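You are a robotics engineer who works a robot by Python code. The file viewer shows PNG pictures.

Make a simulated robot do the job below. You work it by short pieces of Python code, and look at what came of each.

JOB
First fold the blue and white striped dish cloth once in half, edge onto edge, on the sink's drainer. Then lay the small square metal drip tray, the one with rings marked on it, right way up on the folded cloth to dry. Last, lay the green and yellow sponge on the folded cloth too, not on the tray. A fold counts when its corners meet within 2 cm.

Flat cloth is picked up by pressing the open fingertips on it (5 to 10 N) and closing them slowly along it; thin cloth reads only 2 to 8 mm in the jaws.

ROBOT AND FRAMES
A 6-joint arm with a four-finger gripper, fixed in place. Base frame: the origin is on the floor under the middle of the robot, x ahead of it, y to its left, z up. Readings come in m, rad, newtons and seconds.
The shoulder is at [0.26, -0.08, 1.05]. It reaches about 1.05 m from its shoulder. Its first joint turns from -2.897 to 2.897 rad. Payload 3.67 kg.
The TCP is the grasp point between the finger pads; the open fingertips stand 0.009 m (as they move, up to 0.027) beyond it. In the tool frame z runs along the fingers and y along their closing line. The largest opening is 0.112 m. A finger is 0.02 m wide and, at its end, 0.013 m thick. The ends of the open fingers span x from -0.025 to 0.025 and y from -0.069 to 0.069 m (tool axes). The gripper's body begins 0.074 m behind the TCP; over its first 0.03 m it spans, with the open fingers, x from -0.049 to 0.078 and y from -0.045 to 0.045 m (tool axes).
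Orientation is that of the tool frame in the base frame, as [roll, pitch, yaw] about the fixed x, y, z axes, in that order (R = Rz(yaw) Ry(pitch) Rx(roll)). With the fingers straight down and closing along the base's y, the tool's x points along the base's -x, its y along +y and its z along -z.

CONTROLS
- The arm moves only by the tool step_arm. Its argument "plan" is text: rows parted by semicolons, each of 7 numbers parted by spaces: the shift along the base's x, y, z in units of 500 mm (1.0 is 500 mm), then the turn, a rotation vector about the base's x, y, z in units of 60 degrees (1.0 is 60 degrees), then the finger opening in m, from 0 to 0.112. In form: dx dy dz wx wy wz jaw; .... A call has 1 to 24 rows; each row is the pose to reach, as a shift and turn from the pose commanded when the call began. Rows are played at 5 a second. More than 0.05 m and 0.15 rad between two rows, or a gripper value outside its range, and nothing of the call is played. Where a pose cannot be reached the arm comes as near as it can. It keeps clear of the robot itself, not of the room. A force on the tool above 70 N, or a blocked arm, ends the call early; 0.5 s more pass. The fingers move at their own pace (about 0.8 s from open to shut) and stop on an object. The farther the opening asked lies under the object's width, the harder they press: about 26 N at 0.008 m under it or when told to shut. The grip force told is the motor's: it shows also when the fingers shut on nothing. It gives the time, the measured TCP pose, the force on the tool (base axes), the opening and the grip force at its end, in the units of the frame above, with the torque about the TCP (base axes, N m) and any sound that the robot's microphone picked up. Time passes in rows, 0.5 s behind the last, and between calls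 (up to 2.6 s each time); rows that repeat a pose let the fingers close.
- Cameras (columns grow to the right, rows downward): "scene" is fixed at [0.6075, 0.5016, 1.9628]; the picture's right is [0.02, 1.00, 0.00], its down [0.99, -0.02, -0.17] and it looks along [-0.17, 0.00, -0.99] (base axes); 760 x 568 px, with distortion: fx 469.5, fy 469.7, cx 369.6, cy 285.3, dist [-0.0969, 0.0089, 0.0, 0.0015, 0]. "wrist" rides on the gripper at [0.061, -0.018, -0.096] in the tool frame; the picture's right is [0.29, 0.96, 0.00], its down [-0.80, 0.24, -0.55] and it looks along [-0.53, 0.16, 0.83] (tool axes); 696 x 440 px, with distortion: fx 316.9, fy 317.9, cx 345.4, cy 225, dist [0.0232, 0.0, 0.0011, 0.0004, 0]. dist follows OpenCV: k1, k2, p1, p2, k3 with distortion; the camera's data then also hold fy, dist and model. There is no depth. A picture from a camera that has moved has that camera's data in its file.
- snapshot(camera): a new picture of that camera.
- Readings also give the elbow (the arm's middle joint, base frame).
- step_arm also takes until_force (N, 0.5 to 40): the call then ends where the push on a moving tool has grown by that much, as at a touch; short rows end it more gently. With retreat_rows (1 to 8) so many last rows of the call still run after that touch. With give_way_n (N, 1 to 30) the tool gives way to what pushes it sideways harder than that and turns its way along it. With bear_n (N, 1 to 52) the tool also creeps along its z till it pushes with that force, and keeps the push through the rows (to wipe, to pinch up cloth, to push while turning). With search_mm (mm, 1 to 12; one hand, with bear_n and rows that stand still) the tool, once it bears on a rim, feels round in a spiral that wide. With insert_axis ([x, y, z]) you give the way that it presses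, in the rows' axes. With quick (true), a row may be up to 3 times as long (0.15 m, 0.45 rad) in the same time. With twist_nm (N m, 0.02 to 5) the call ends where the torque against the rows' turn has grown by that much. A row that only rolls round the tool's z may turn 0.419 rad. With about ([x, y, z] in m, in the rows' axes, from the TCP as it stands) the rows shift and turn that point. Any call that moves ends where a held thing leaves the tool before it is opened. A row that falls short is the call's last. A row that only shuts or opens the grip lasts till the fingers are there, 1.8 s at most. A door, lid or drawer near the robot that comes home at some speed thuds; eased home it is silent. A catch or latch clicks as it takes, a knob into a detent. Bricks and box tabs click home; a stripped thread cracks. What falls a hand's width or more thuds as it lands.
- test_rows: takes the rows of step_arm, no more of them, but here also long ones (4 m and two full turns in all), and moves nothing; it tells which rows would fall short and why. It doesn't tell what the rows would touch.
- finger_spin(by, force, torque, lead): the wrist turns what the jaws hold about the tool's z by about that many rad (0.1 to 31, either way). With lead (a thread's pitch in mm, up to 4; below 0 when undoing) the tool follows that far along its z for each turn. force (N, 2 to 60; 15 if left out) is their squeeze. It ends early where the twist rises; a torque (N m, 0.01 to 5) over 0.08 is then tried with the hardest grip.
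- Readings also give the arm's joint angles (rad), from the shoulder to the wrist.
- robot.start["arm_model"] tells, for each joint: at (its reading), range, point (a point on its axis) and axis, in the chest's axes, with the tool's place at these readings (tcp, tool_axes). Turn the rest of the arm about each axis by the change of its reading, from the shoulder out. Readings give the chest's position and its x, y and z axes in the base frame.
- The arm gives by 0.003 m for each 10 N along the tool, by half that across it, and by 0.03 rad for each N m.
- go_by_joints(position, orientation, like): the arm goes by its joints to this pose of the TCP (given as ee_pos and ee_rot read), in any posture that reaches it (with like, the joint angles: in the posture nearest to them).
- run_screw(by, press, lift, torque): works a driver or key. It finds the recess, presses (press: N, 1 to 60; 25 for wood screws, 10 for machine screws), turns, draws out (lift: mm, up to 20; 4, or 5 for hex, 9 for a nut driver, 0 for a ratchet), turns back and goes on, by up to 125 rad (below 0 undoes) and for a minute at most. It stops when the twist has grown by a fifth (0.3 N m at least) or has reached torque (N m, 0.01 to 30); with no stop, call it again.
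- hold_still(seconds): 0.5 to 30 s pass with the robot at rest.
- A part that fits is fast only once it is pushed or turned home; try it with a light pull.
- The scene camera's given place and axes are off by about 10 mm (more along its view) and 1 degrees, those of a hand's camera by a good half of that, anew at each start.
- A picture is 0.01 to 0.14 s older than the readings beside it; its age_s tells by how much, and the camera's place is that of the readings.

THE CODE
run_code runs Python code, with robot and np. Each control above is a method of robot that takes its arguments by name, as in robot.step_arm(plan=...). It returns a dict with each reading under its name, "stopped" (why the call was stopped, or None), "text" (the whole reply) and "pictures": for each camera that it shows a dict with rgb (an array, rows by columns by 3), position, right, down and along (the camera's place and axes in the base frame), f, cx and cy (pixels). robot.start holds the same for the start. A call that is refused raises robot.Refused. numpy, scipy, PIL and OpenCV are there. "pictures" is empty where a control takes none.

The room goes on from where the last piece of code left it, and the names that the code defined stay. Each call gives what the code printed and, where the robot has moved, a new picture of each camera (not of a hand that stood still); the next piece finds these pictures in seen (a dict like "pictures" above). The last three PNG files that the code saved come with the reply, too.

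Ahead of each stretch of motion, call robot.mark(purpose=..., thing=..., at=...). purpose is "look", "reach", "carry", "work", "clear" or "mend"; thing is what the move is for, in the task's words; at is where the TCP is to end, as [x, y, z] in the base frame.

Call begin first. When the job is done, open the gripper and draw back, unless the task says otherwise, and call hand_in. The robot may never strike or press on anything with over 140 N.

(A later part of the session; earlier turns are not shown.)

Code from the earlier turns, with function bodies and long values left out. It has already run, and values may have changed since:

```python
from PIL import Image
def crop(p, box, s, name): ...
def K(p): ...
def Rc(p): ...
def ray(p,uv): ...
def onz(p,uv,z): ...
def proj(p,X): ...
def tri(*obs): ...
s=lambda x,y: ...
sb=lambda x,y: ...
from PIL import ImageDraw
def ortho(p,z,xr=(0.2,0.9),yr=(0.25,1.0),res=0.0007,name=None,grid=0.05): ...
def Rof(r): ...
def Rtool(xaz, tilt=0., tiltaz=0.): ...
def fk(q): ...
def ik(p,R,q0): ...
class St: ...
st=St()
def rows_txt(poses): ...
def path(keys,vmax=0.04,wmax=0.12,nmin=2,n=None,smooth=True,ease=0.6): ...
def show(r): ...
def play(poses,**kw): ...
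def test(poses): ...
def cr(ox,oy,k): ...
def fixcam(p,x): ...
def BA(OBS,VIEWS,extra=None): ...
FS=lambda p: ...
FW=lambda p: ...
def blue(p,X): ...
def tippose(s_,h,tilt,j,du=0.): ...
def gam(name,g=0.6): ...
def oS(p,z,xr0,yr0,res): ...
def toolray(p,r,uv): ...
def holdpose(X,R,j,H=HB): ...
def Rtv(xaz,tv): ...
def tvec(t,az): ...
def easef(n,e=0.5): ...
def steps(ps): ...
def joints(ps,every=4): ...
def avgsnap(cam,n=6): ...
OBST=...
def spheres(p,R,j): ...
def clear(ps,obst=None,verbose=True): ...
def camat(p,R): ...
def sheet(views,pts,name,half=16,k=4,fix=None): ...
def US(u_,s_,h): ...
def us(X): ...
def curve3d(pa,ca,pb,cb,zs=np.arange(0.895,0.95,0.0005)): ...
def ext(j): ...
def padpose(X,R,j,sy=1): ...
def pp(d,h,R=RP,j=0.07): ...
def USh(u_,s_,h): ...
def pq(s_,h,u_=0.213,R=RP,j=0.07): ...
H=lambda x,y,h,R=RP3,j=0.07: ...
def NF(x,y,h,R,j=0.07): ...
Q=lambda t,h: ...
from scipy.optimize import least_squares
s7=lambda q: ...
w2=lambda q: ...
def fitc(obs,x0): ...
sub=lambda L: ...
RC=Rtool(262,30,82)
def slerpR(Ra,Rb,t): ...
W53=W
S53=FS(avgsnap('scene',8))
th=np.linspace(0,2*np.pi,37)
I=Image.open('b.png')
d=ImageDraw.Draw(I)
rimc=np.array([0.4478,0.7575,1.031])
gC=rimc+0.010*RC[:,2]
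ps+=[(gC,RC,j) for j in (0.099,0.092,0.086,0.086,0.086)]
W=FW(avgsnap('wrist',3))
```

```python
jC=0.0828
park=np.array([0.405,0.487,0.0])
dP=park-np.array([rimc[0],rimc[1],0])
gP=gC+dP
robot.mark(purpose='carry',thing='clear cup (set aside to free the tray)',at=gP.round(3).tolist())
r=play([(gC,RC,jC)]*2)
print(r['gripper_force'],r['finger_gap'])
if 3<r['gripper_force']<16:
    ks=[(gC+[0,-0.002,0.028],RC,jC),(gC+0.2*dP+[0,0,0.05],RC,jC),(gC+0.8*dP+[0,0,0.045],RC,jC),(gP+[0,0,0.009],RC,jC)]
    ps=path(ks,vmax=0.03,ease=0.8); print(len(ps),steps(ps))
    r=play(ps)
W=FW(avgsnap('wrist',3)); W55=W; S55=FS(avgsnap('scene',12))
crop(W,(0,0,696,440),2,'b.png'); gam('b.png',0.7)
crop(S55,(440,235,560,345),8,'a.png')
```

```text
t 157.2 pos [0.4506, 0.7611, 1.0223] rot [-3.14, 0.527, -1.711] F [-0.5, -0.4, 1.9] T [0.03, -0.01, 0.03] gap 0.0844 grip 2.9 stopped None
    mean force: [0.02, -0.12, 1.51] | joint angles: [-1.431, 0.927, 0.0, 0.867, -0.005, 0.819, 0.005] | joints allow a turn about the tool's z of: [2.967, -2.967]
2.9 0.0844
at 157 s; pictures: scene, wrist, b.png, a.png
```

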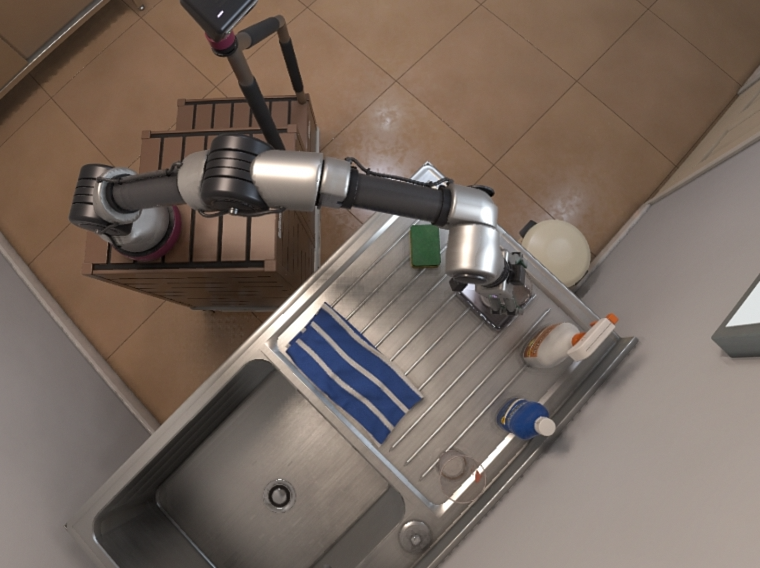

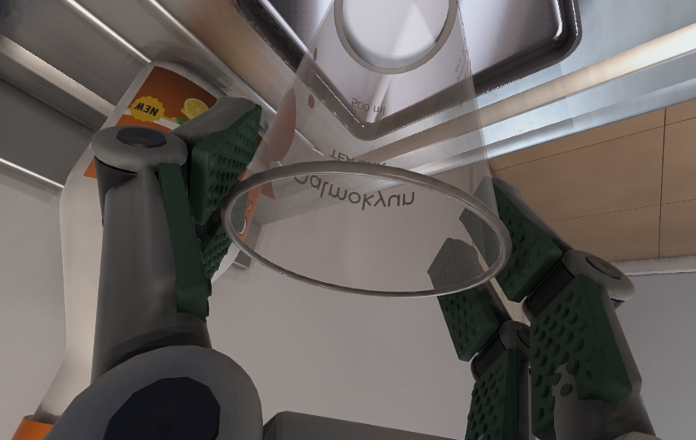

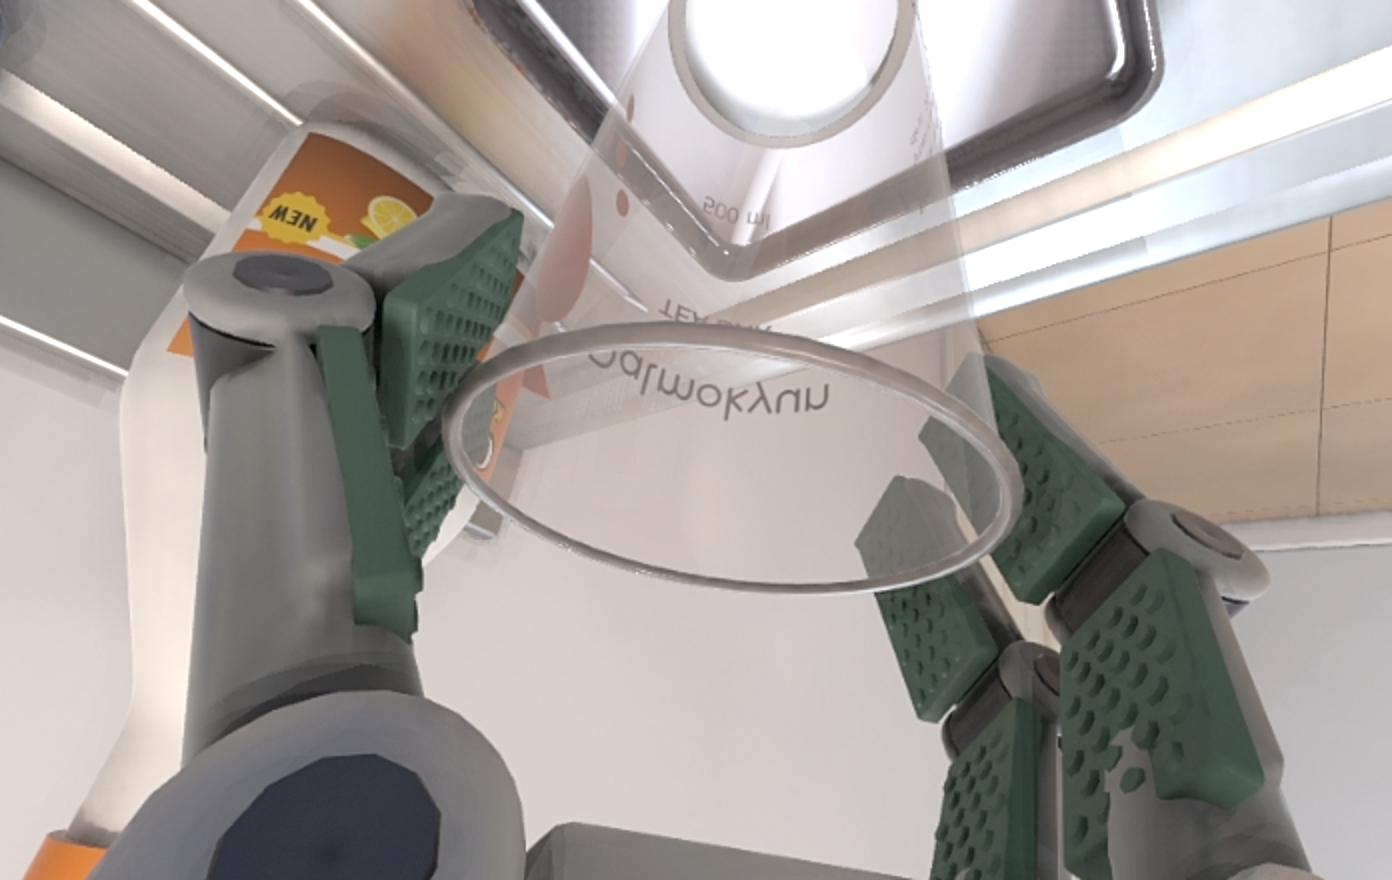

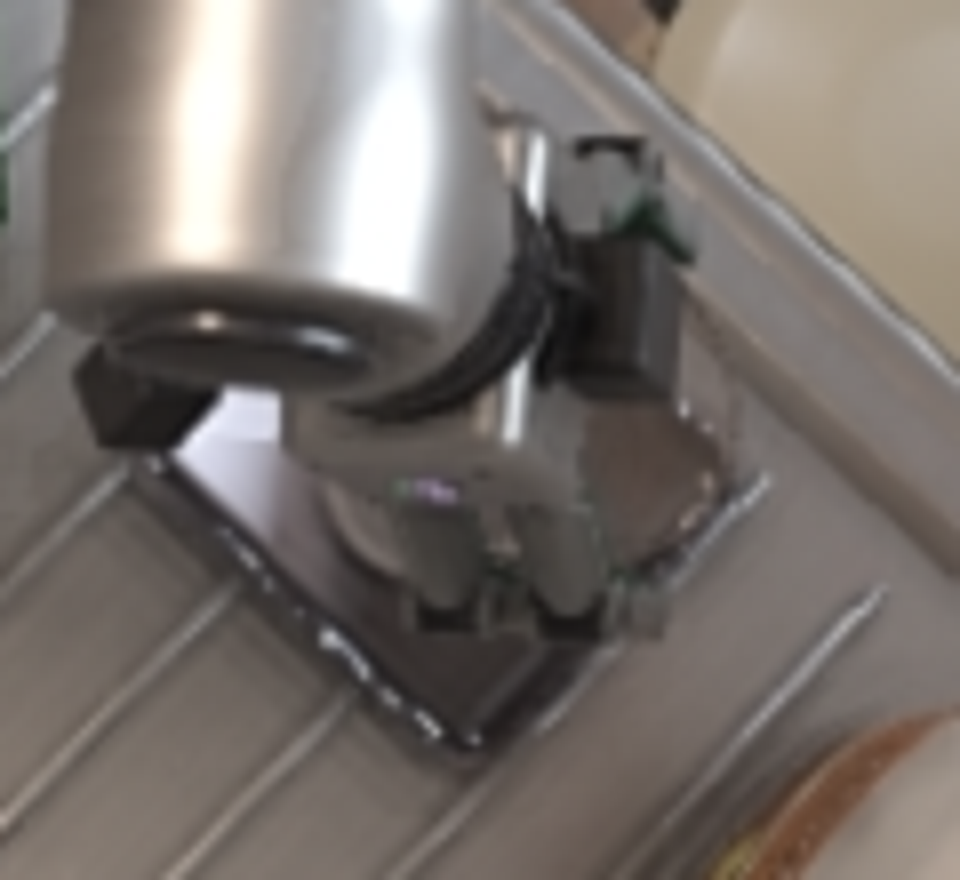

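```python
ks=[(gC+[0,-0.002,0.028],RC,jC),(gC+0.2*dP+[0,0,0.05],RC,jC),(gC+0.8*dP+[0,0,0.045],RC,jC),(gP+[0,0,0.009],RC,jC)]
ps=path(ks,vmax=0.028,ease=0.9); print(len(ps),steps(ps))
r=play(ps)
W=FW(avgsnap('wrist',3)); W56=W; S56=FS(avgsnap('scene',12))
crop(W,(0,0,696,440),2,'b.png'); gam('b.png',0.7)
I=Image.open('b.png'); d=ImageDraw.Draw(I)
off=np.array(r['ee_pos'])-np.array([0.4506,0.7611,1.0223])
for c,rr in ((rimc+off,0.0445),(np.array([0.4475,0.7578,0.901])+off,0.031)):
    for q in proj(W,c+rr*np.c_[np.cos(th),np.sin(th),0*th])*2+0.5: d.ellipse([q[0]-1.5,q[1]-1.5,q[0]+1.5,q[1]+1.5],fill=(255,0,0))
I.save('b.png')
crop(S56,(440,235,560,345),8,'a.png')
```

```text
17 (np.float64(0.02785665176095993), 0.0)
t 161.1 pos [0.4071, 0.4915, 1.0313] rot [-3.14, 0.527, -1.711] F [0.0, -0.8, -0.7] T [-0.01, 0.04, 0.04] gap 0.0848 grip 3.8 stopped None
    joint angles: [-1.442, 0.269, 0.0, 2.004, -0.028, 0.34, 0.035] | joints allow a turn about the tool's z of: [2.967, -2.967]
at 161 s; pictures: scene, wrist, b.png, a.png
```

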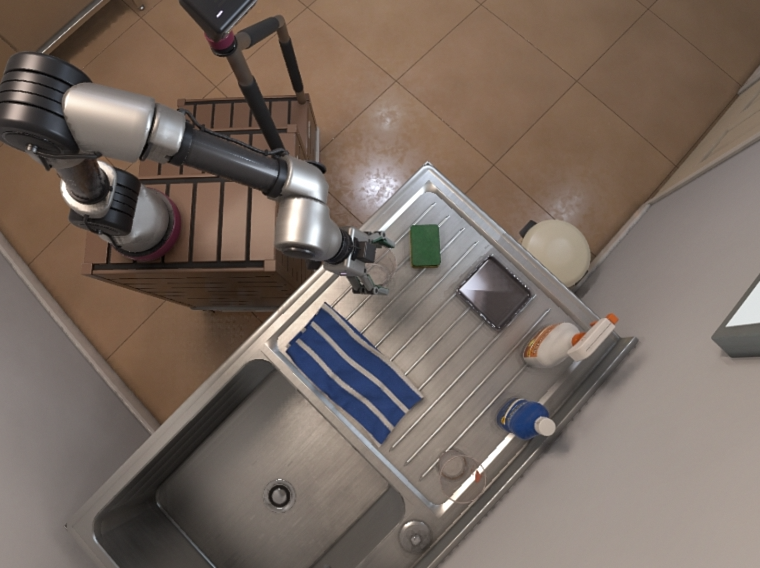

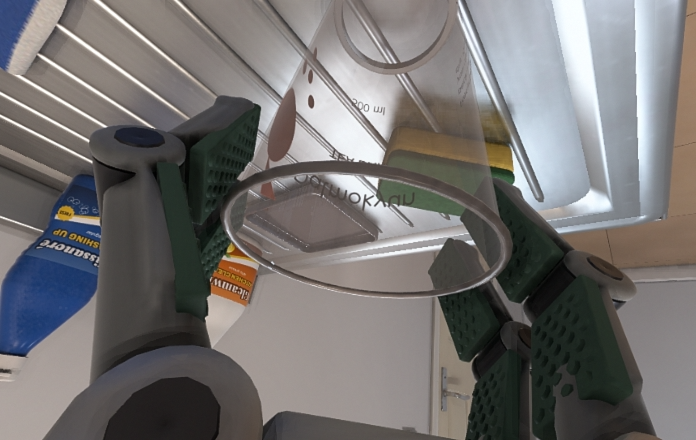

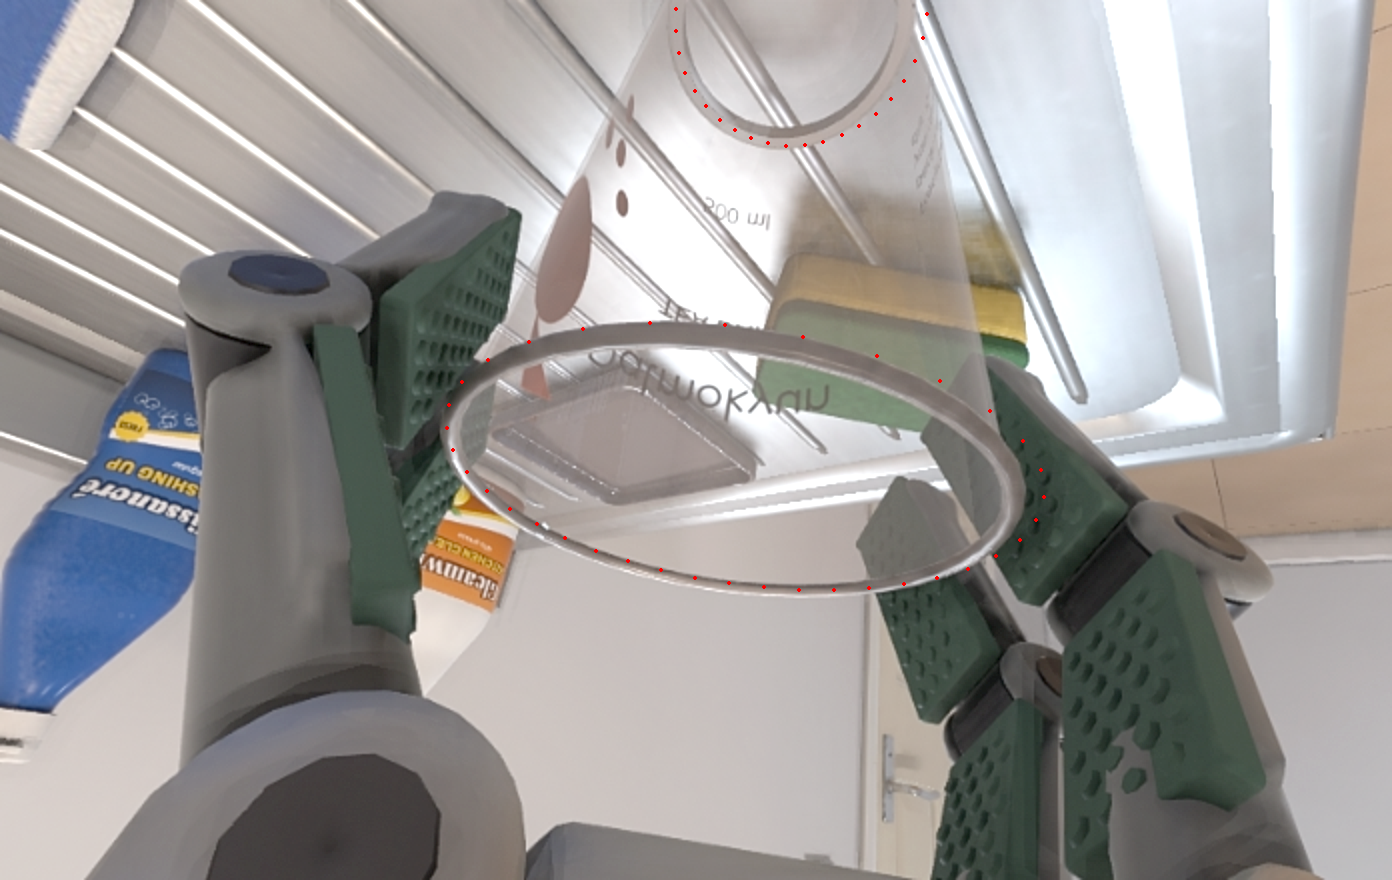

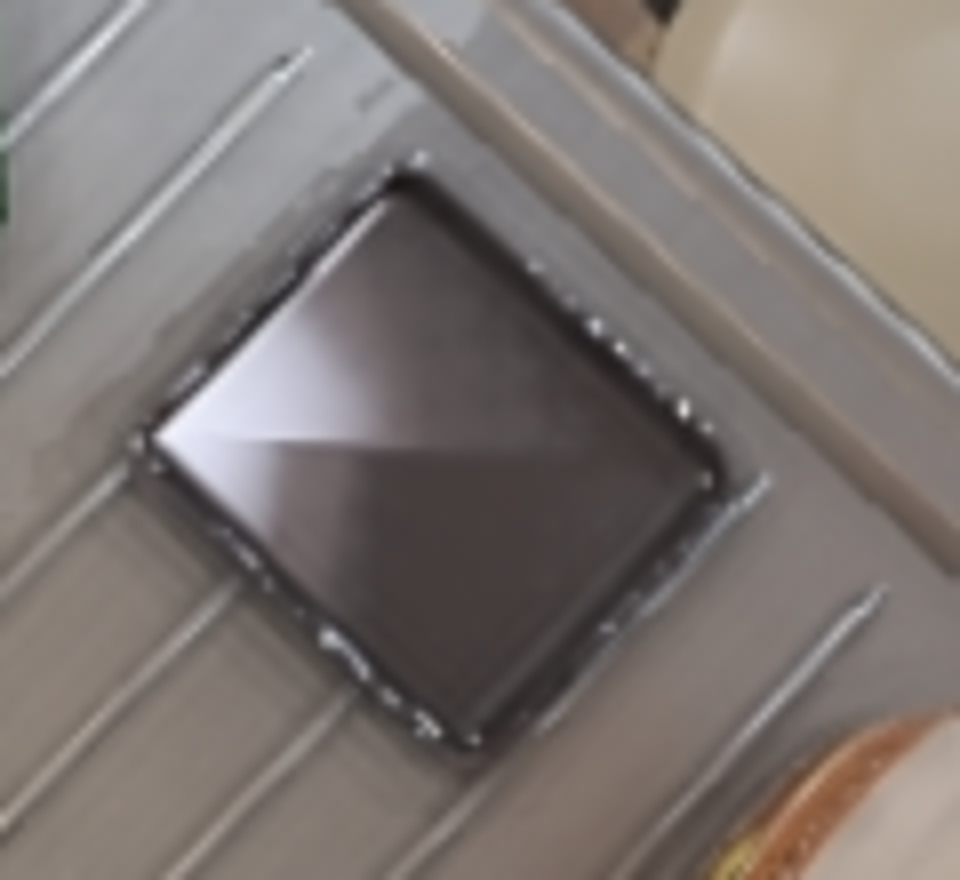

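```python
for q in [(710,5),(800,160),(925,10),(990,170),(530,5),(650,150)]:
    X=onz(W56,w2(q),0.895); print(q,X.round(4),round(X[0]+X[1],4))
cb=np.array([0.4475,0.7578])+off[:2]; print(cb,cb.sum())
```

```text
(710, 5) [0.4276 0.4937 0.895 ] 0.9214
(800, 160) [0.3915 0.5338 0.895 ] 0.9253
(925, 10) [0.3722 0.4841 0.895 ] 0.8563
(990, 170) [0.3327 0.5236 0.895 ] 0.8564
(530, 5) [0.478 0.504 0.895] 0.982
(650, 150) [0.4414 0.5419 0.895 ] 0.9833
[0.404  0.4882] 0.8922000000000001
at 161 s; pictures: none, as the robot has not moved
```

```python
robot.mark(purpose='carry',thing='clear cup (set aside to free the tray)',at=(gP+[0,0,-0.002]).round(3).tolist())
p0=st.p.copy()
ps=[(p0+[0,0,-0.003*i],RC,jC) for i in (1,2,2.7,3.3,3.9,4.4,4.9)]
r=play(ps,until_force=1.6)
print(r['text'])
W=FW(avgsnap('wrist',3)); W57=W
crop(W,(0,0,696,440),2,'b.png'); gam('b.png',0.7)
```

```text
t 163.2 pos [0.4081, 0.4913, 1.0186] rot [-3.14, 0.525, -1.711] F [0.8, -0.1, -0.5] T [-0.01, -0.01, -0.03] gap 0.0848 grip 4.1 stopped stopped in row 7: the force on the tool changed by as much as was asked; the commanded pose now lies on the row's line, as far along as the tool got
    joint angles: [-1.44, 0.286, 0.0, 2.019, -0.03, 0.307, 0.037] | joints allow a turn about the tool's z of: [2.967, -2.967] | stopped in row 7: the force on the tool changed by as much as was asked; the commanded pose now lies on the row's line, as far along as the tool got
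time_s: 163.2
ee_pos: [0.4081, 0.4913, 1.0186]
ee_rot: [-3.14, 0.525, -1.711]
contact_force: [0.8, -0.1, -0.5]
ft_torque: [-0.01, -0.01, -0.03]
finger_gap: 0.0848
gripper_force: 4.1
joint angles: [-1.44, 0.286, 0.0, 2.019, -0.03, 0.307, 0.037]
elbow: [0.2811, 0.0766, 1.4441]
joints allow a turn about the tool's z of: [2.967, -2.967]
chest position: [0.2613, 0.0002, 1.0486]
chest axes: [[1.0, 0.0, -0.0011], [0.0, 1.0, -0.0009], [0.0011, 0.0009, 1.0]]
stopped in row 7: the force on the tool changed by as much as was asked; the commanded pose now lies on the row's line, as far along as the tool got
at 163 s; pictures: scene, wrist, b.png
```

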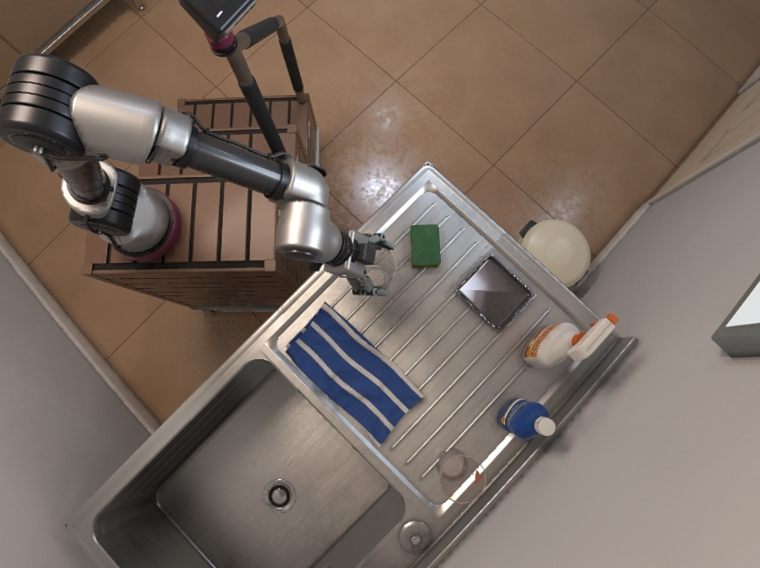

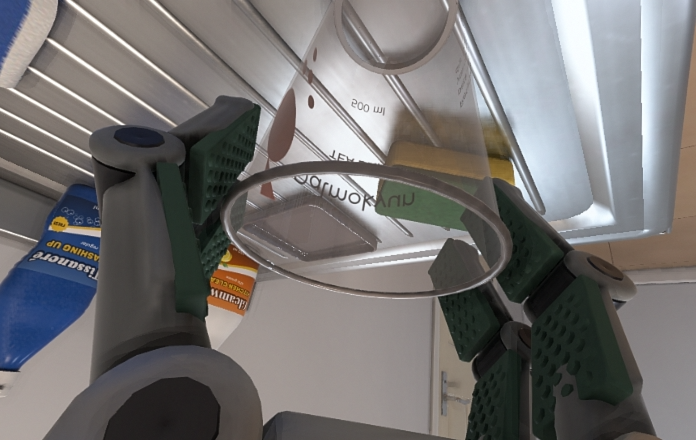

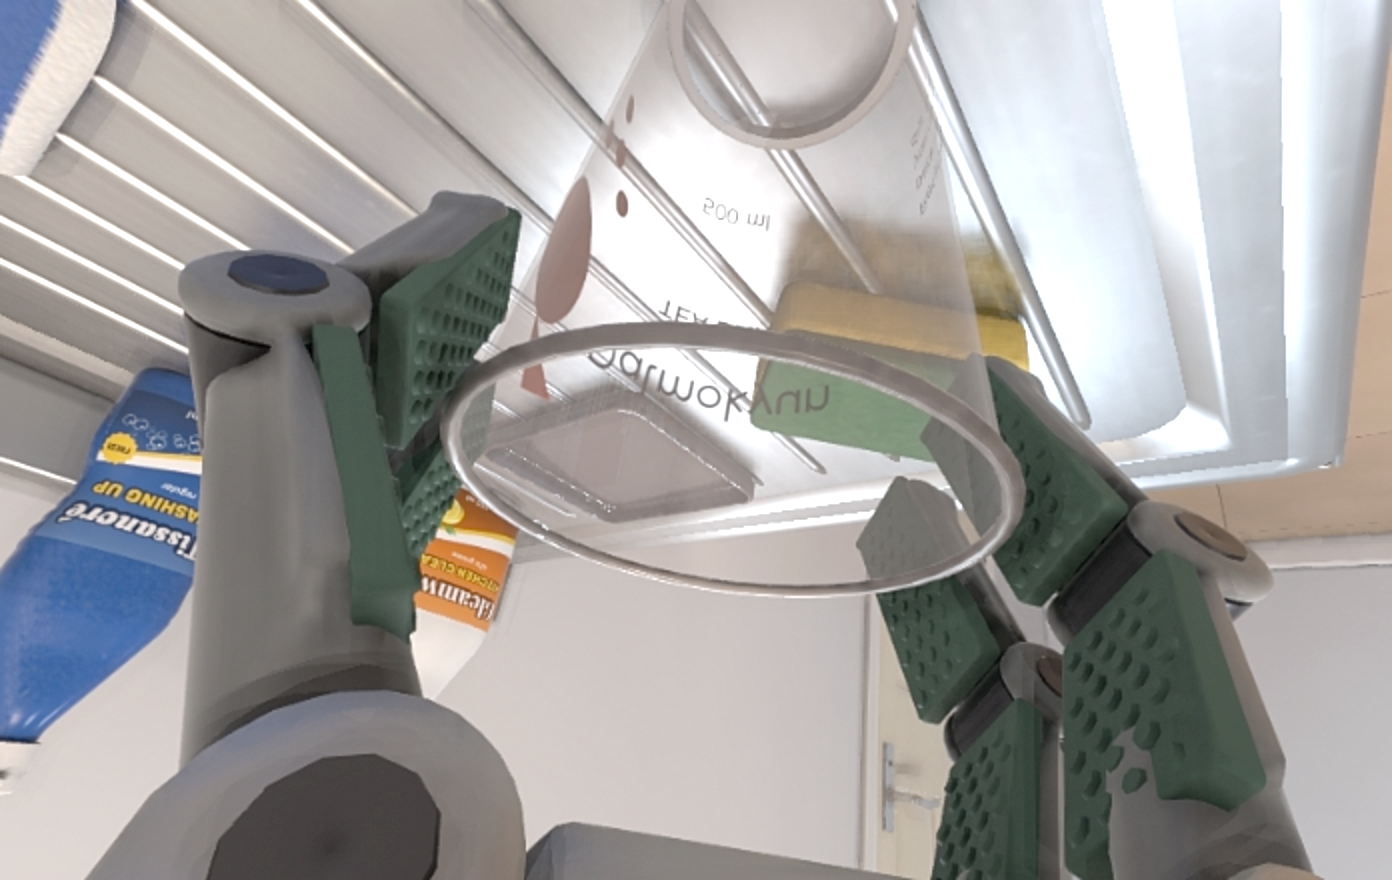

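```python
S57=FS(avgsnap('scene',20))
ortho(S57,0.908,xr=(0.34,0.55),yr=(0.655,0.865),res=0.00021,name='a.png',grid=0.02); gam('a.png',0.6)
ortho(W55,0.908,xr=(0.34,0.55),yr=(0.655,0.865),res=0.00021,name='b.png',grid=0.02); gam('b.png',0.7)
crop(W57,(225,180,395,275),8,'c.png')
```

```text
at 163 s; pictures: a.png, b.png, c.png
```

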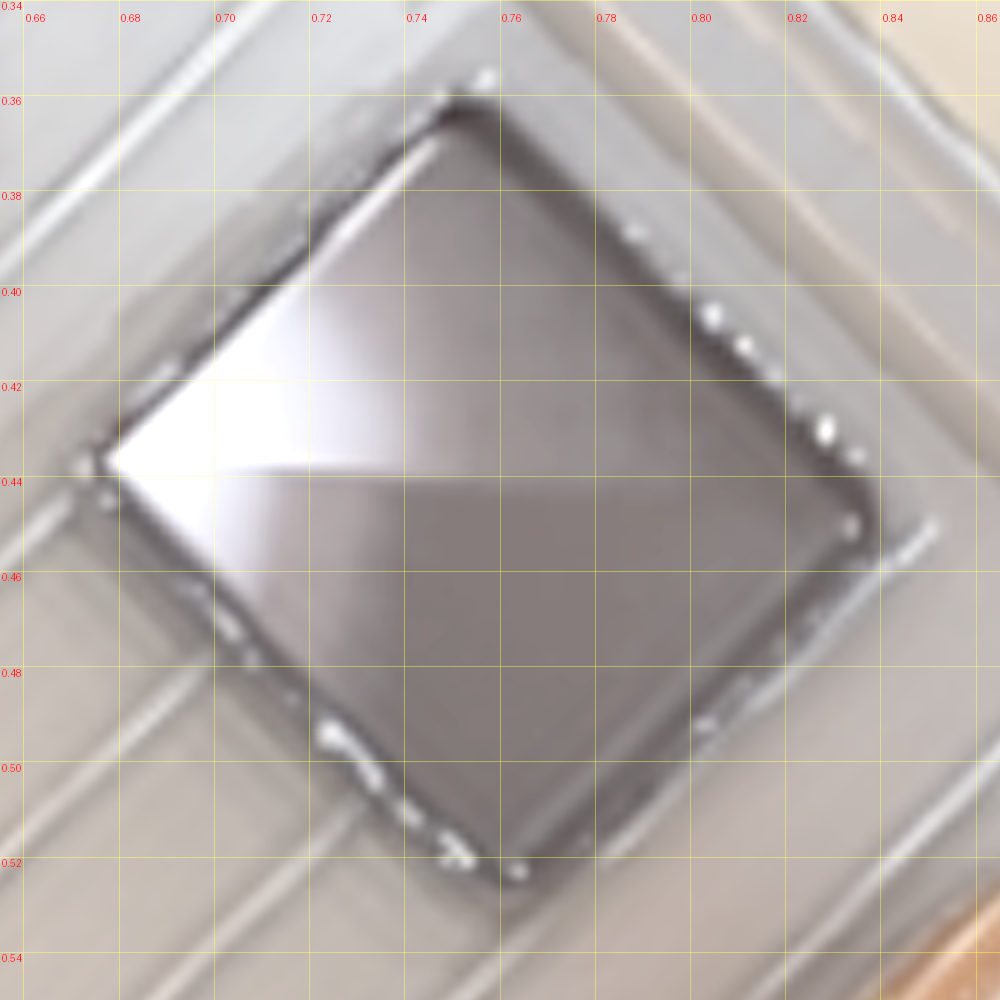

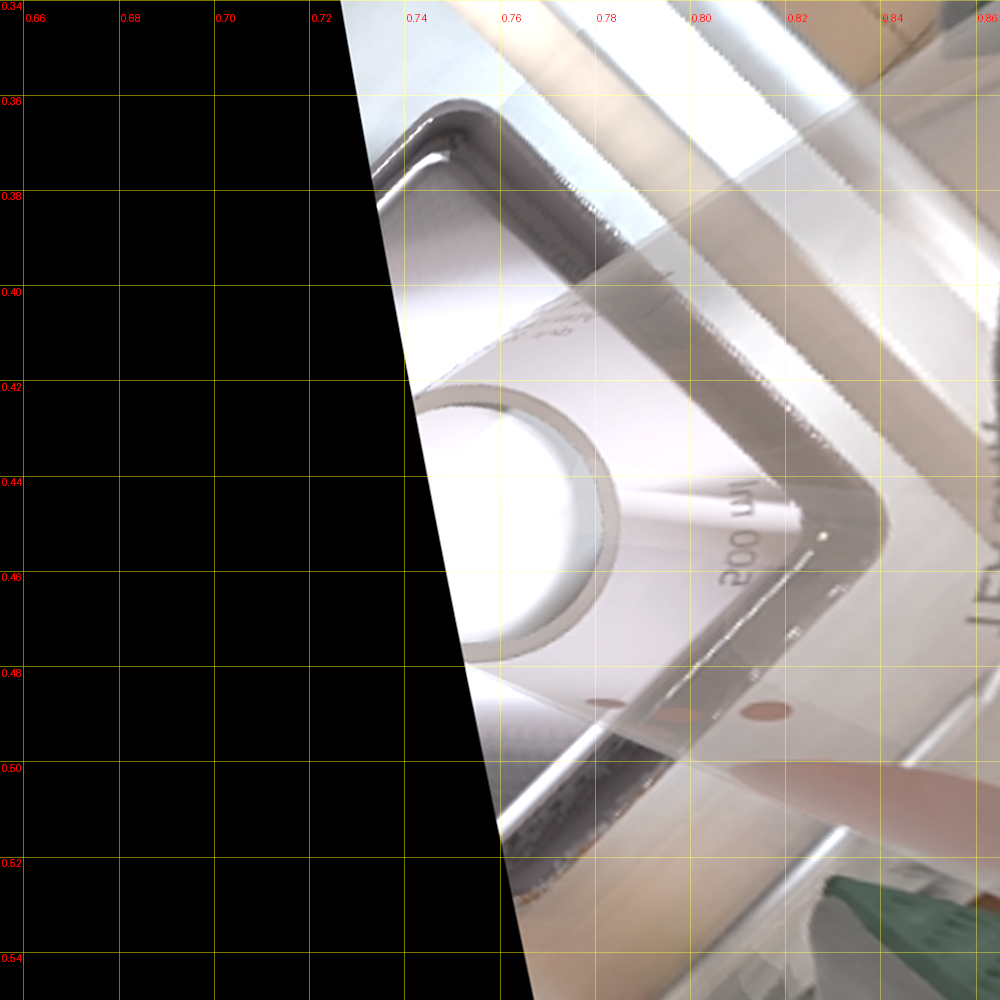

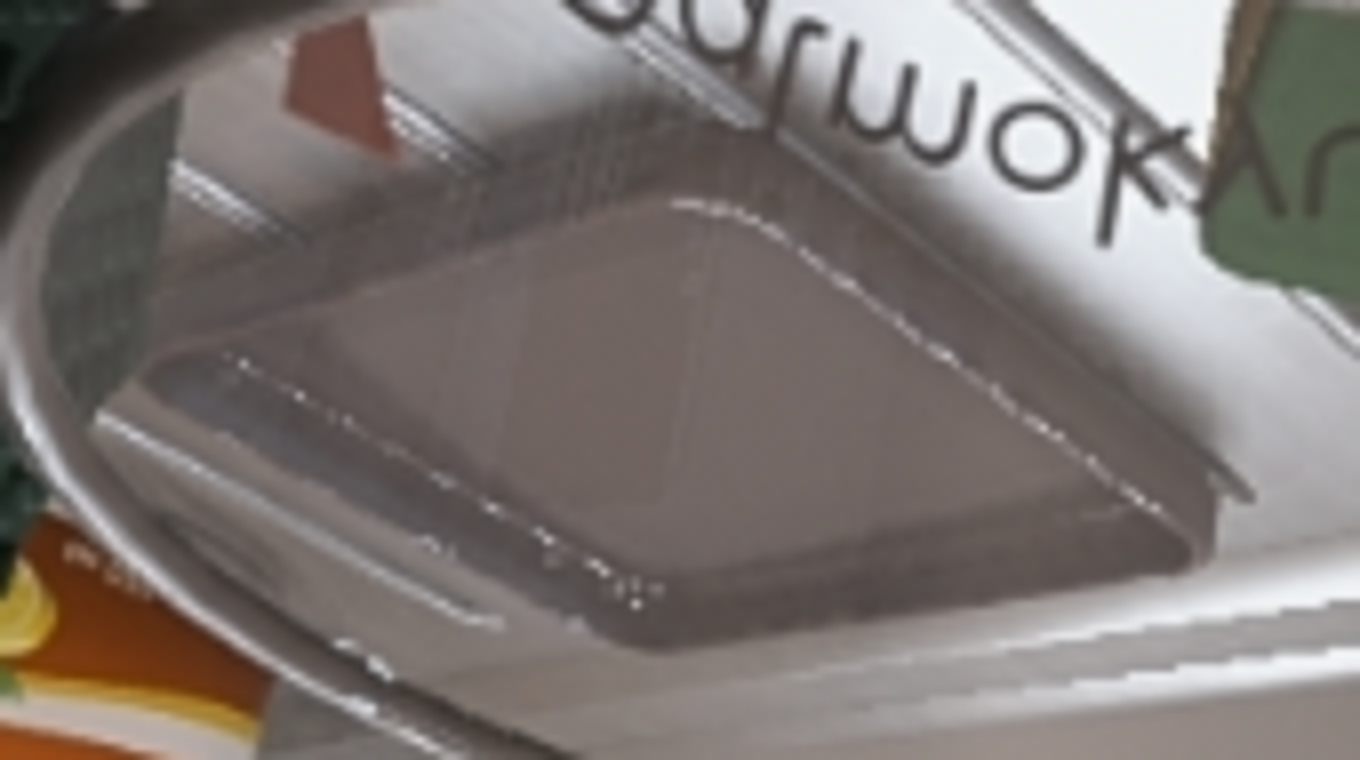

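```python
c8=lambda q:(225+(q[0]+0.5)/8-0.5,180+(q[1]+0.5)/8-0.5)
ob=lambda p,c,r,z=0.908:(p,proj(p,[0.34+r*0.00021,0.655+c*0.00021,z])[0])
topobs=[(W57,c8(q)) for q in [(800,248),(940,348),(1150,502),(900,612),(1100,583),(750,640),(400,535),(250,447),(550,615),(400,283),(550,235)]]
topobs+=[ob(W55,c,r) for c,r in [(520,125),(600,205),(700,308),(800,410),(850,597),(760,685),(640,802),(560,877),(400,148),(380,168)]]
topobs+=[ob(S57,c,r) for c,r in [(635,230),(715,313),(828,428),(700,730),(330,735),(450,855),(230,630),(165,375),(240,295),(355,180)]]
def sdf(P,x):
    a=np.radians(x[2]); d=P[:2]-x[:2]; q=np.abs([d@[np.cos(a),np.sin(a)],d@[-np.sin(a),np.cos(a)]])-np.array([x[3],x[4]])
    return max(q)
s=least_squares(lambda x:[sdf(onz(p,uv,x[5]),x) for p,uv in topobs],[0.445,0.756,45,0.063,0.063,0.91],x_scale=[1,1,500,1,1,1])
print(s.x,np.round(np.array(s.fun)*1000,1)); TR=s.x
a=np.radians(TR[2]); tn=np.array([np.cos(a),np.sin(a),0]); tt=np.array([np.sin(a),-np.cos(a),0])
wallmid=np.array([TR[0],TR[1],0])-tn*(TR[3]-0.001); print(wallmid)
for q in [(1215,490),(780,140),(1000,305)]:
    o,d=ray(W57,c8(q)); t=((wallmid-0.001*tn-o)@tn)/(d@tn); print(q,(o+d*t).round(4))
```

```text
[ 0.4447  0.7594 44.6343  0.0672  0.0596  0.9066] [-1.2 -0.5 -0.1 -2.  -1.4 -0.2  1.4 -0.9  0.9  0.3  0.7  0.2  0.4  0.1
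 -0.   0.6  0.5  0.3 -0.3 -0.4 -0.5  1.2  0.9  0.8 -2.5 -0.1 -0.3 -0.6
  0.2  1.1  1.3]
[0.3976 0.7128 0.    ]
(1215, 490) [0.3608 0.7487 0.8972]
(780, 140) [0.4337 0.6748 0.8954]
(1000, 305) [0.4005 0.7084 0.8945]
at 163 s; pictures: none, as the robot has not moved
```

```python
cupP=np.array([0.4478,0.7575])+np.array([0.4081,0.4913])-np.array([0.4506,0.7611]); print(cupP)
OB2=[o for o in OBST if o[0]!='cup']+[('cup',tuple(cupP),0.046,1.03),('sponge',(0.327,0.605),0.055,0.925)]
RT=Rtool(TR[2]+270,6,TR[2])
pRel=st.p.copy(); st.R=RC
def tippose(X,R,j): return (np.array(X)-R@np.array([0,0,ext(j)]),R,j)
hov=tippose([wallmid[0],wallmid[1],0.935],RT,0.026)
op=[(pRel,RC,0.094),(pRel,RC,0.103),(pRel+[0,-0.0005,0.002],RC,0.108)]
p0=(st.p.copy(),st.R.copy(),st.j); st.p,st.R,st.j=op[-1]
ks=[(pRel+[0,-0.004,0.04],RC,0.108),(pRel+[0,0.045,0.078],slerpR(RC,RT,0.2),0.09),(np.array([0.402,0.64,1.065]),slerpR(RC,RT,0.7),0.045),(hov[0]+[0,-0.008,0.035],slerpR(RC,RT,0.97),0.028),hov]
ps=op+path(ks,vmax=0.032,wmax=0.13,ease=0.4)
st.p,st.R,st.j=p0
print(len(ps),steps(ps),hov[0]); clear(ps[6:],OB2); joints(ps); test(ps)
for i in range(3,12): clear(ps[i:i+1],[o for o in OB2 if o[0]=='cup']); print(ps[i][0],ps[i][2])
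```

```text
[0.4053 0.4877]
17 (np.float64(0.031341245592344934), 0.13129128415428368) [0.3956 0.7109 0.9619]
{'cup2': (0.304, 10), 'blue': (0.224, 10), 'spray': (0.119, 10), 'cup': (0.031, 0), 'sponge': (0.043, 10)}
0 [0.4081 0.4913 1.0186] [-1.43  0.29  0.    2.01 -0.    0.32  0.01] 0.0 wrist [0.392 0.374 1.223]
4 [0.4081 0.4873 1.0588] [-1.43  0.23  0.    1.97 -0.    0.41  0.  ] 0.0 wrist [0.392 0.37  1.264]
8 [0.4068 0.5756 1.0909] [-1.45  0.46  0.    1.48  0.03  0.85 -0.36] 0.0 wrist [0.402 0.495 1.313]
12 [0.3987 0.6712 1.0417] [-1.49  0.86  0.    0.88 -0.04  1.26 -0.71] 0.0 wrist [0.388 0.638 1.276]
16 [0.3956 0.7109 0.9619] [-1.51  1.13  0.    0.56 -0.07  1.38 -0.83] 0.0 wrist [0.378 0.694 1.197]
every row is in reach
{'cup': (-0.001, 0)}
[0.4081 0.4879 1.0395] 0.108
{'cup': (0.002, 0)}
[0.4081 0.4873 1.0588] 0.10794229382059506
{'cup': (0.016, 0)}
[0.4081 0.4994 1.0785] 0.10093011471255278
{'cup': (0.031, 0)}
[0.4081 0.5262 1.0947] 0.09319565106119285
{'cup': (0.034, 0)}
[0.4079 0.5506 1.0958] 0.08377898909653403
{'cup': (0.038, 0)}
[0.4068 0.5756 1.0909] 0.07320274999125255
{'cup': (0.047, 0)}
[0.4051 0.6012 1.0826] 0.06240540484195822
{'cup': (0.062, 0)}
[0.4031 0.6258 1.072 ] 0.05160805969266391
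{'cup': (0.078, 0)}
[0.4012 0.6485 1.06  ] 0.04295779966508018
at 163 s; pictures: scene, wrist
```

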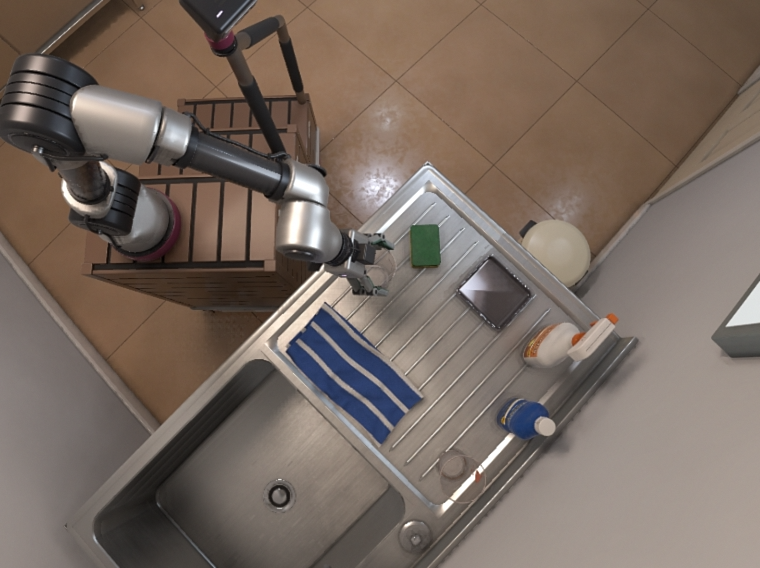

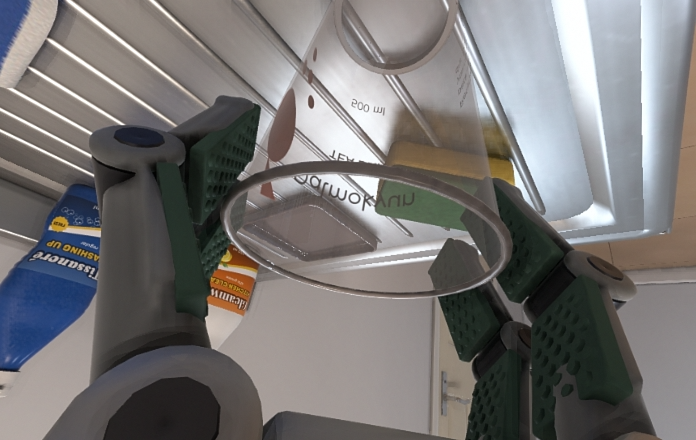

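```python
robot.mark(purpose='clear',thing='clear cup (set aside to free the tray)',at=(pRel+[0,-0.004,0.04]).round(3).tolist())
r=play([(pRel,RC,0.096),(pRel,RC,0.108)])
assert r['finger_gap']>0.104
ps=path(ks,vmax=0.030,wmax=0.125,ease=0.7); print(len(ps),steps(ps)); clear(ps[3:],OB2)
robot.mark(purpose='reach',thing='drip tray',at=[round(wallmid[0],3),round(wallmid[1],3),0.925])
r=play(ps)
W=FW(avgsnap('wrist',6)); W58=W; S58=FS(avgsnap('scene',8))
crop(W,(0,0,696,440),2,'b.png'); gam('b.png',0.7)
ortho(W,0.9066,xr=(0.33,0.50),yr=(0.64,0.81),res=0.00017,name='c.png',grid=0.02); gam('c.png',0.7)
```

```text
t 164.8 pos [0.4073, 0.4906, 1.0169] rot [3.141, 0.525, -1.715] F [0.4, -0.5, -0.4] T [-0.02, -0.02, 0.01] gap 0.1079 grip 0.0 stopped None
    mean force: [0.23, -0.12, 0.44] | joint angles: [-1.442, 0.286, 0.0, 2.019, -0.024, 0.311, 0.035] | joints allow a turn about the tool's z of: [2.967, -2.967]
16 (np.float64(0.02997379394367727), 0.13280642542015172)
{'cup2': (0.304, 12), 'blue': (0.224, 12), 'spray': (0.119, 12), 'cup': (0.016, 0), 'sponge': (0.043, 12)}
t 168.6 pos [0.3944, 0.71, 0.9622] rot [-3.037, 0.001, -0.791] F [0.4, -0.3, -0.3] T [-0.02, -0.05, 0.01] gap 0.0265 grip 0.0 stopped None
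    joint angles: [-1.511, 1.114, 0.0, 0.583, -0.073, 1.367, -0.829] | joints allow a turn about the tool's z of: [3.84, -2.094]
at 169 s; pictures: scene, wrist, b.png, c.png
```

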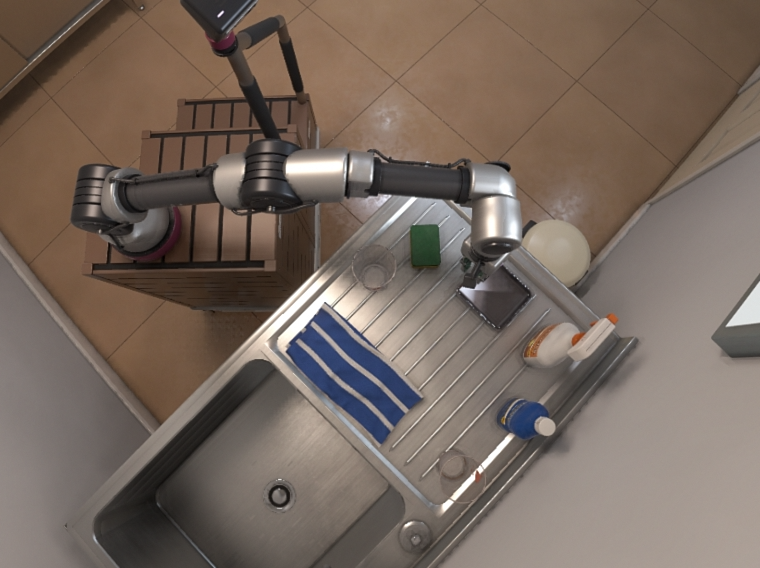

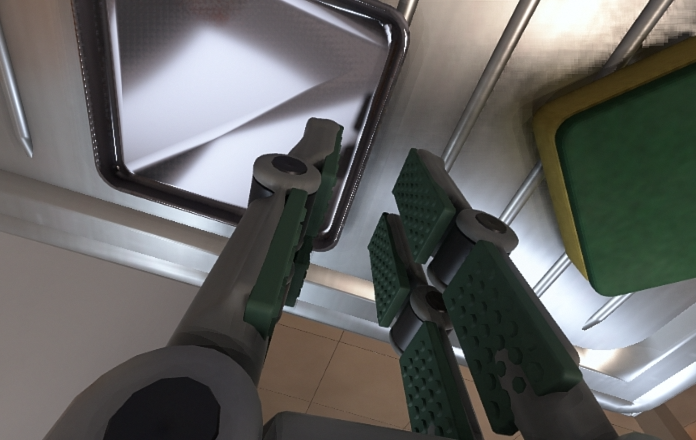

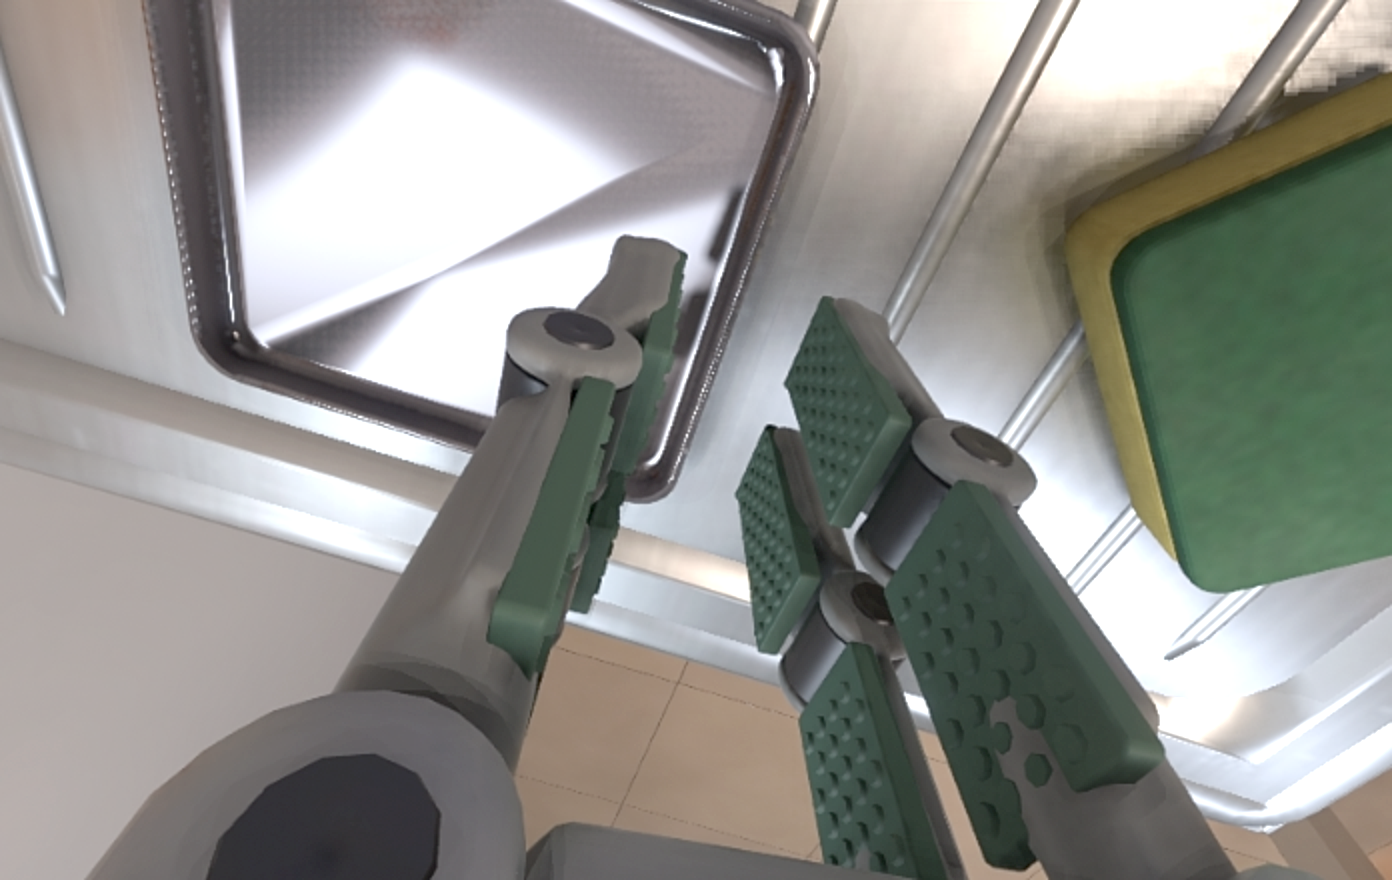

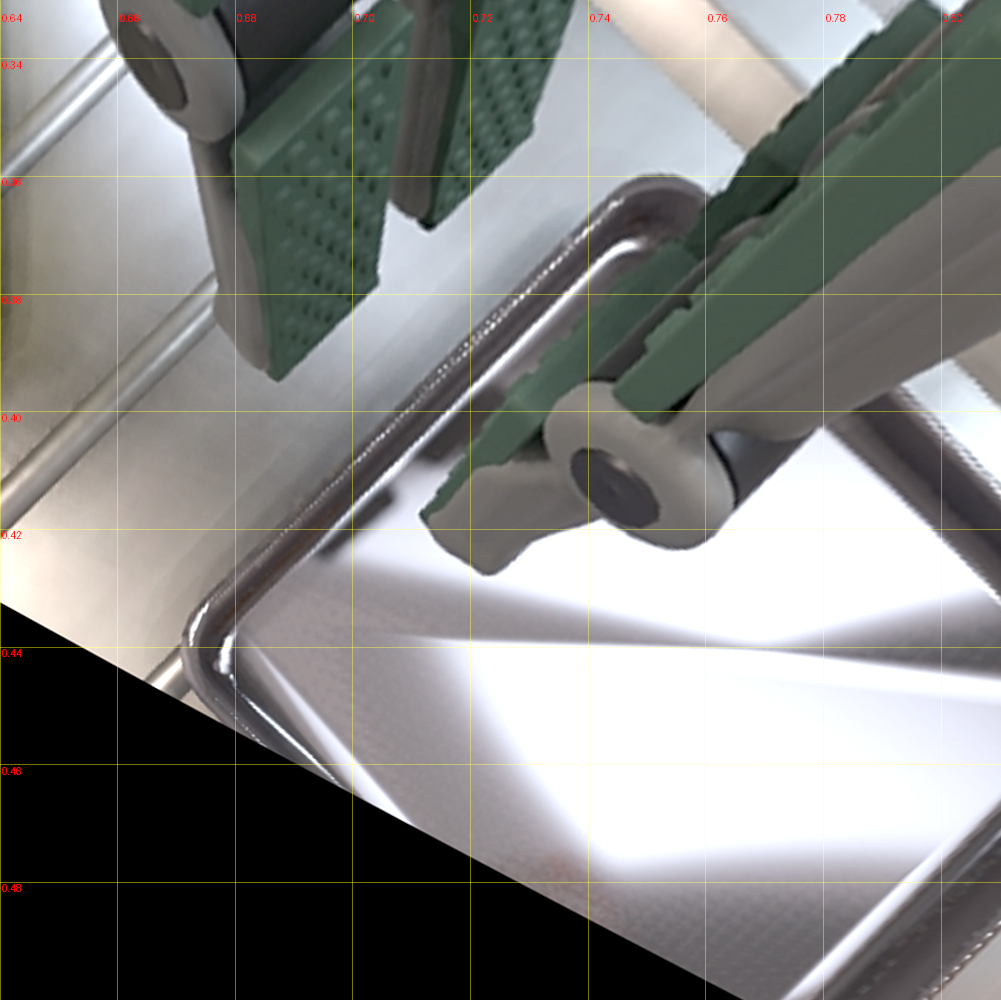

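```python
wm=wallmid+0.0012*tn
T=lambda z,j=0.026: tippose([wm[0],wm[1],z],RT,j)
robot.mark(purpose='reach',thing='drip tray',at=T(0.898)[0].round(3).tolist())
ps=[T(z) for z in (0.929,0.923,0.917,0.911,0.906,0.9025,0.900,0.898,0.8965,0.895,0.8935)]
r=play(ps,until_force=2.5)
Rm=Rof(r); pm=np.array(r['ee_pos'])
print('inner tip',pm+Rm@[0,-0.013,ext(0.026)],'outer',pm+Rm@[0,0.013,ext(0.026)])
W=FW(avgsnap('wrist',4)); W59=W
crop(W,(230,40,530,340),4,'b.png'); gam('b.png',0.7)
```

```text
t 171.3 pos [0.3946, 0.7121, 0.9257] rot [-3.037, 0.0, -0.791] F [-0.3, -0.4, 0.1] T [0.03, -0.01, 0.0] gap 0.0265 grip 0.2 stopped stopped in row 10: the force on the tool changed by as much as was asked; the commanded pose now lies on the row's line, as far along as the tool got
    joint angles: [-1.51, 1.127, 0.0, 0.651, -0.075, 1.285, -0.822] | joints allow a turn about the tool's z of: [3.84, -2.094] | stopped in row 10: the force on the tool changed by as much as was asked; the commanded pose now lies on the row's line, as far along as the tool got
inner tip [0.4058 0.7232 0.9002] outer [0.3874 0.705  0.8975]
at 171 s; pictures: scene, wrist, b.png
```

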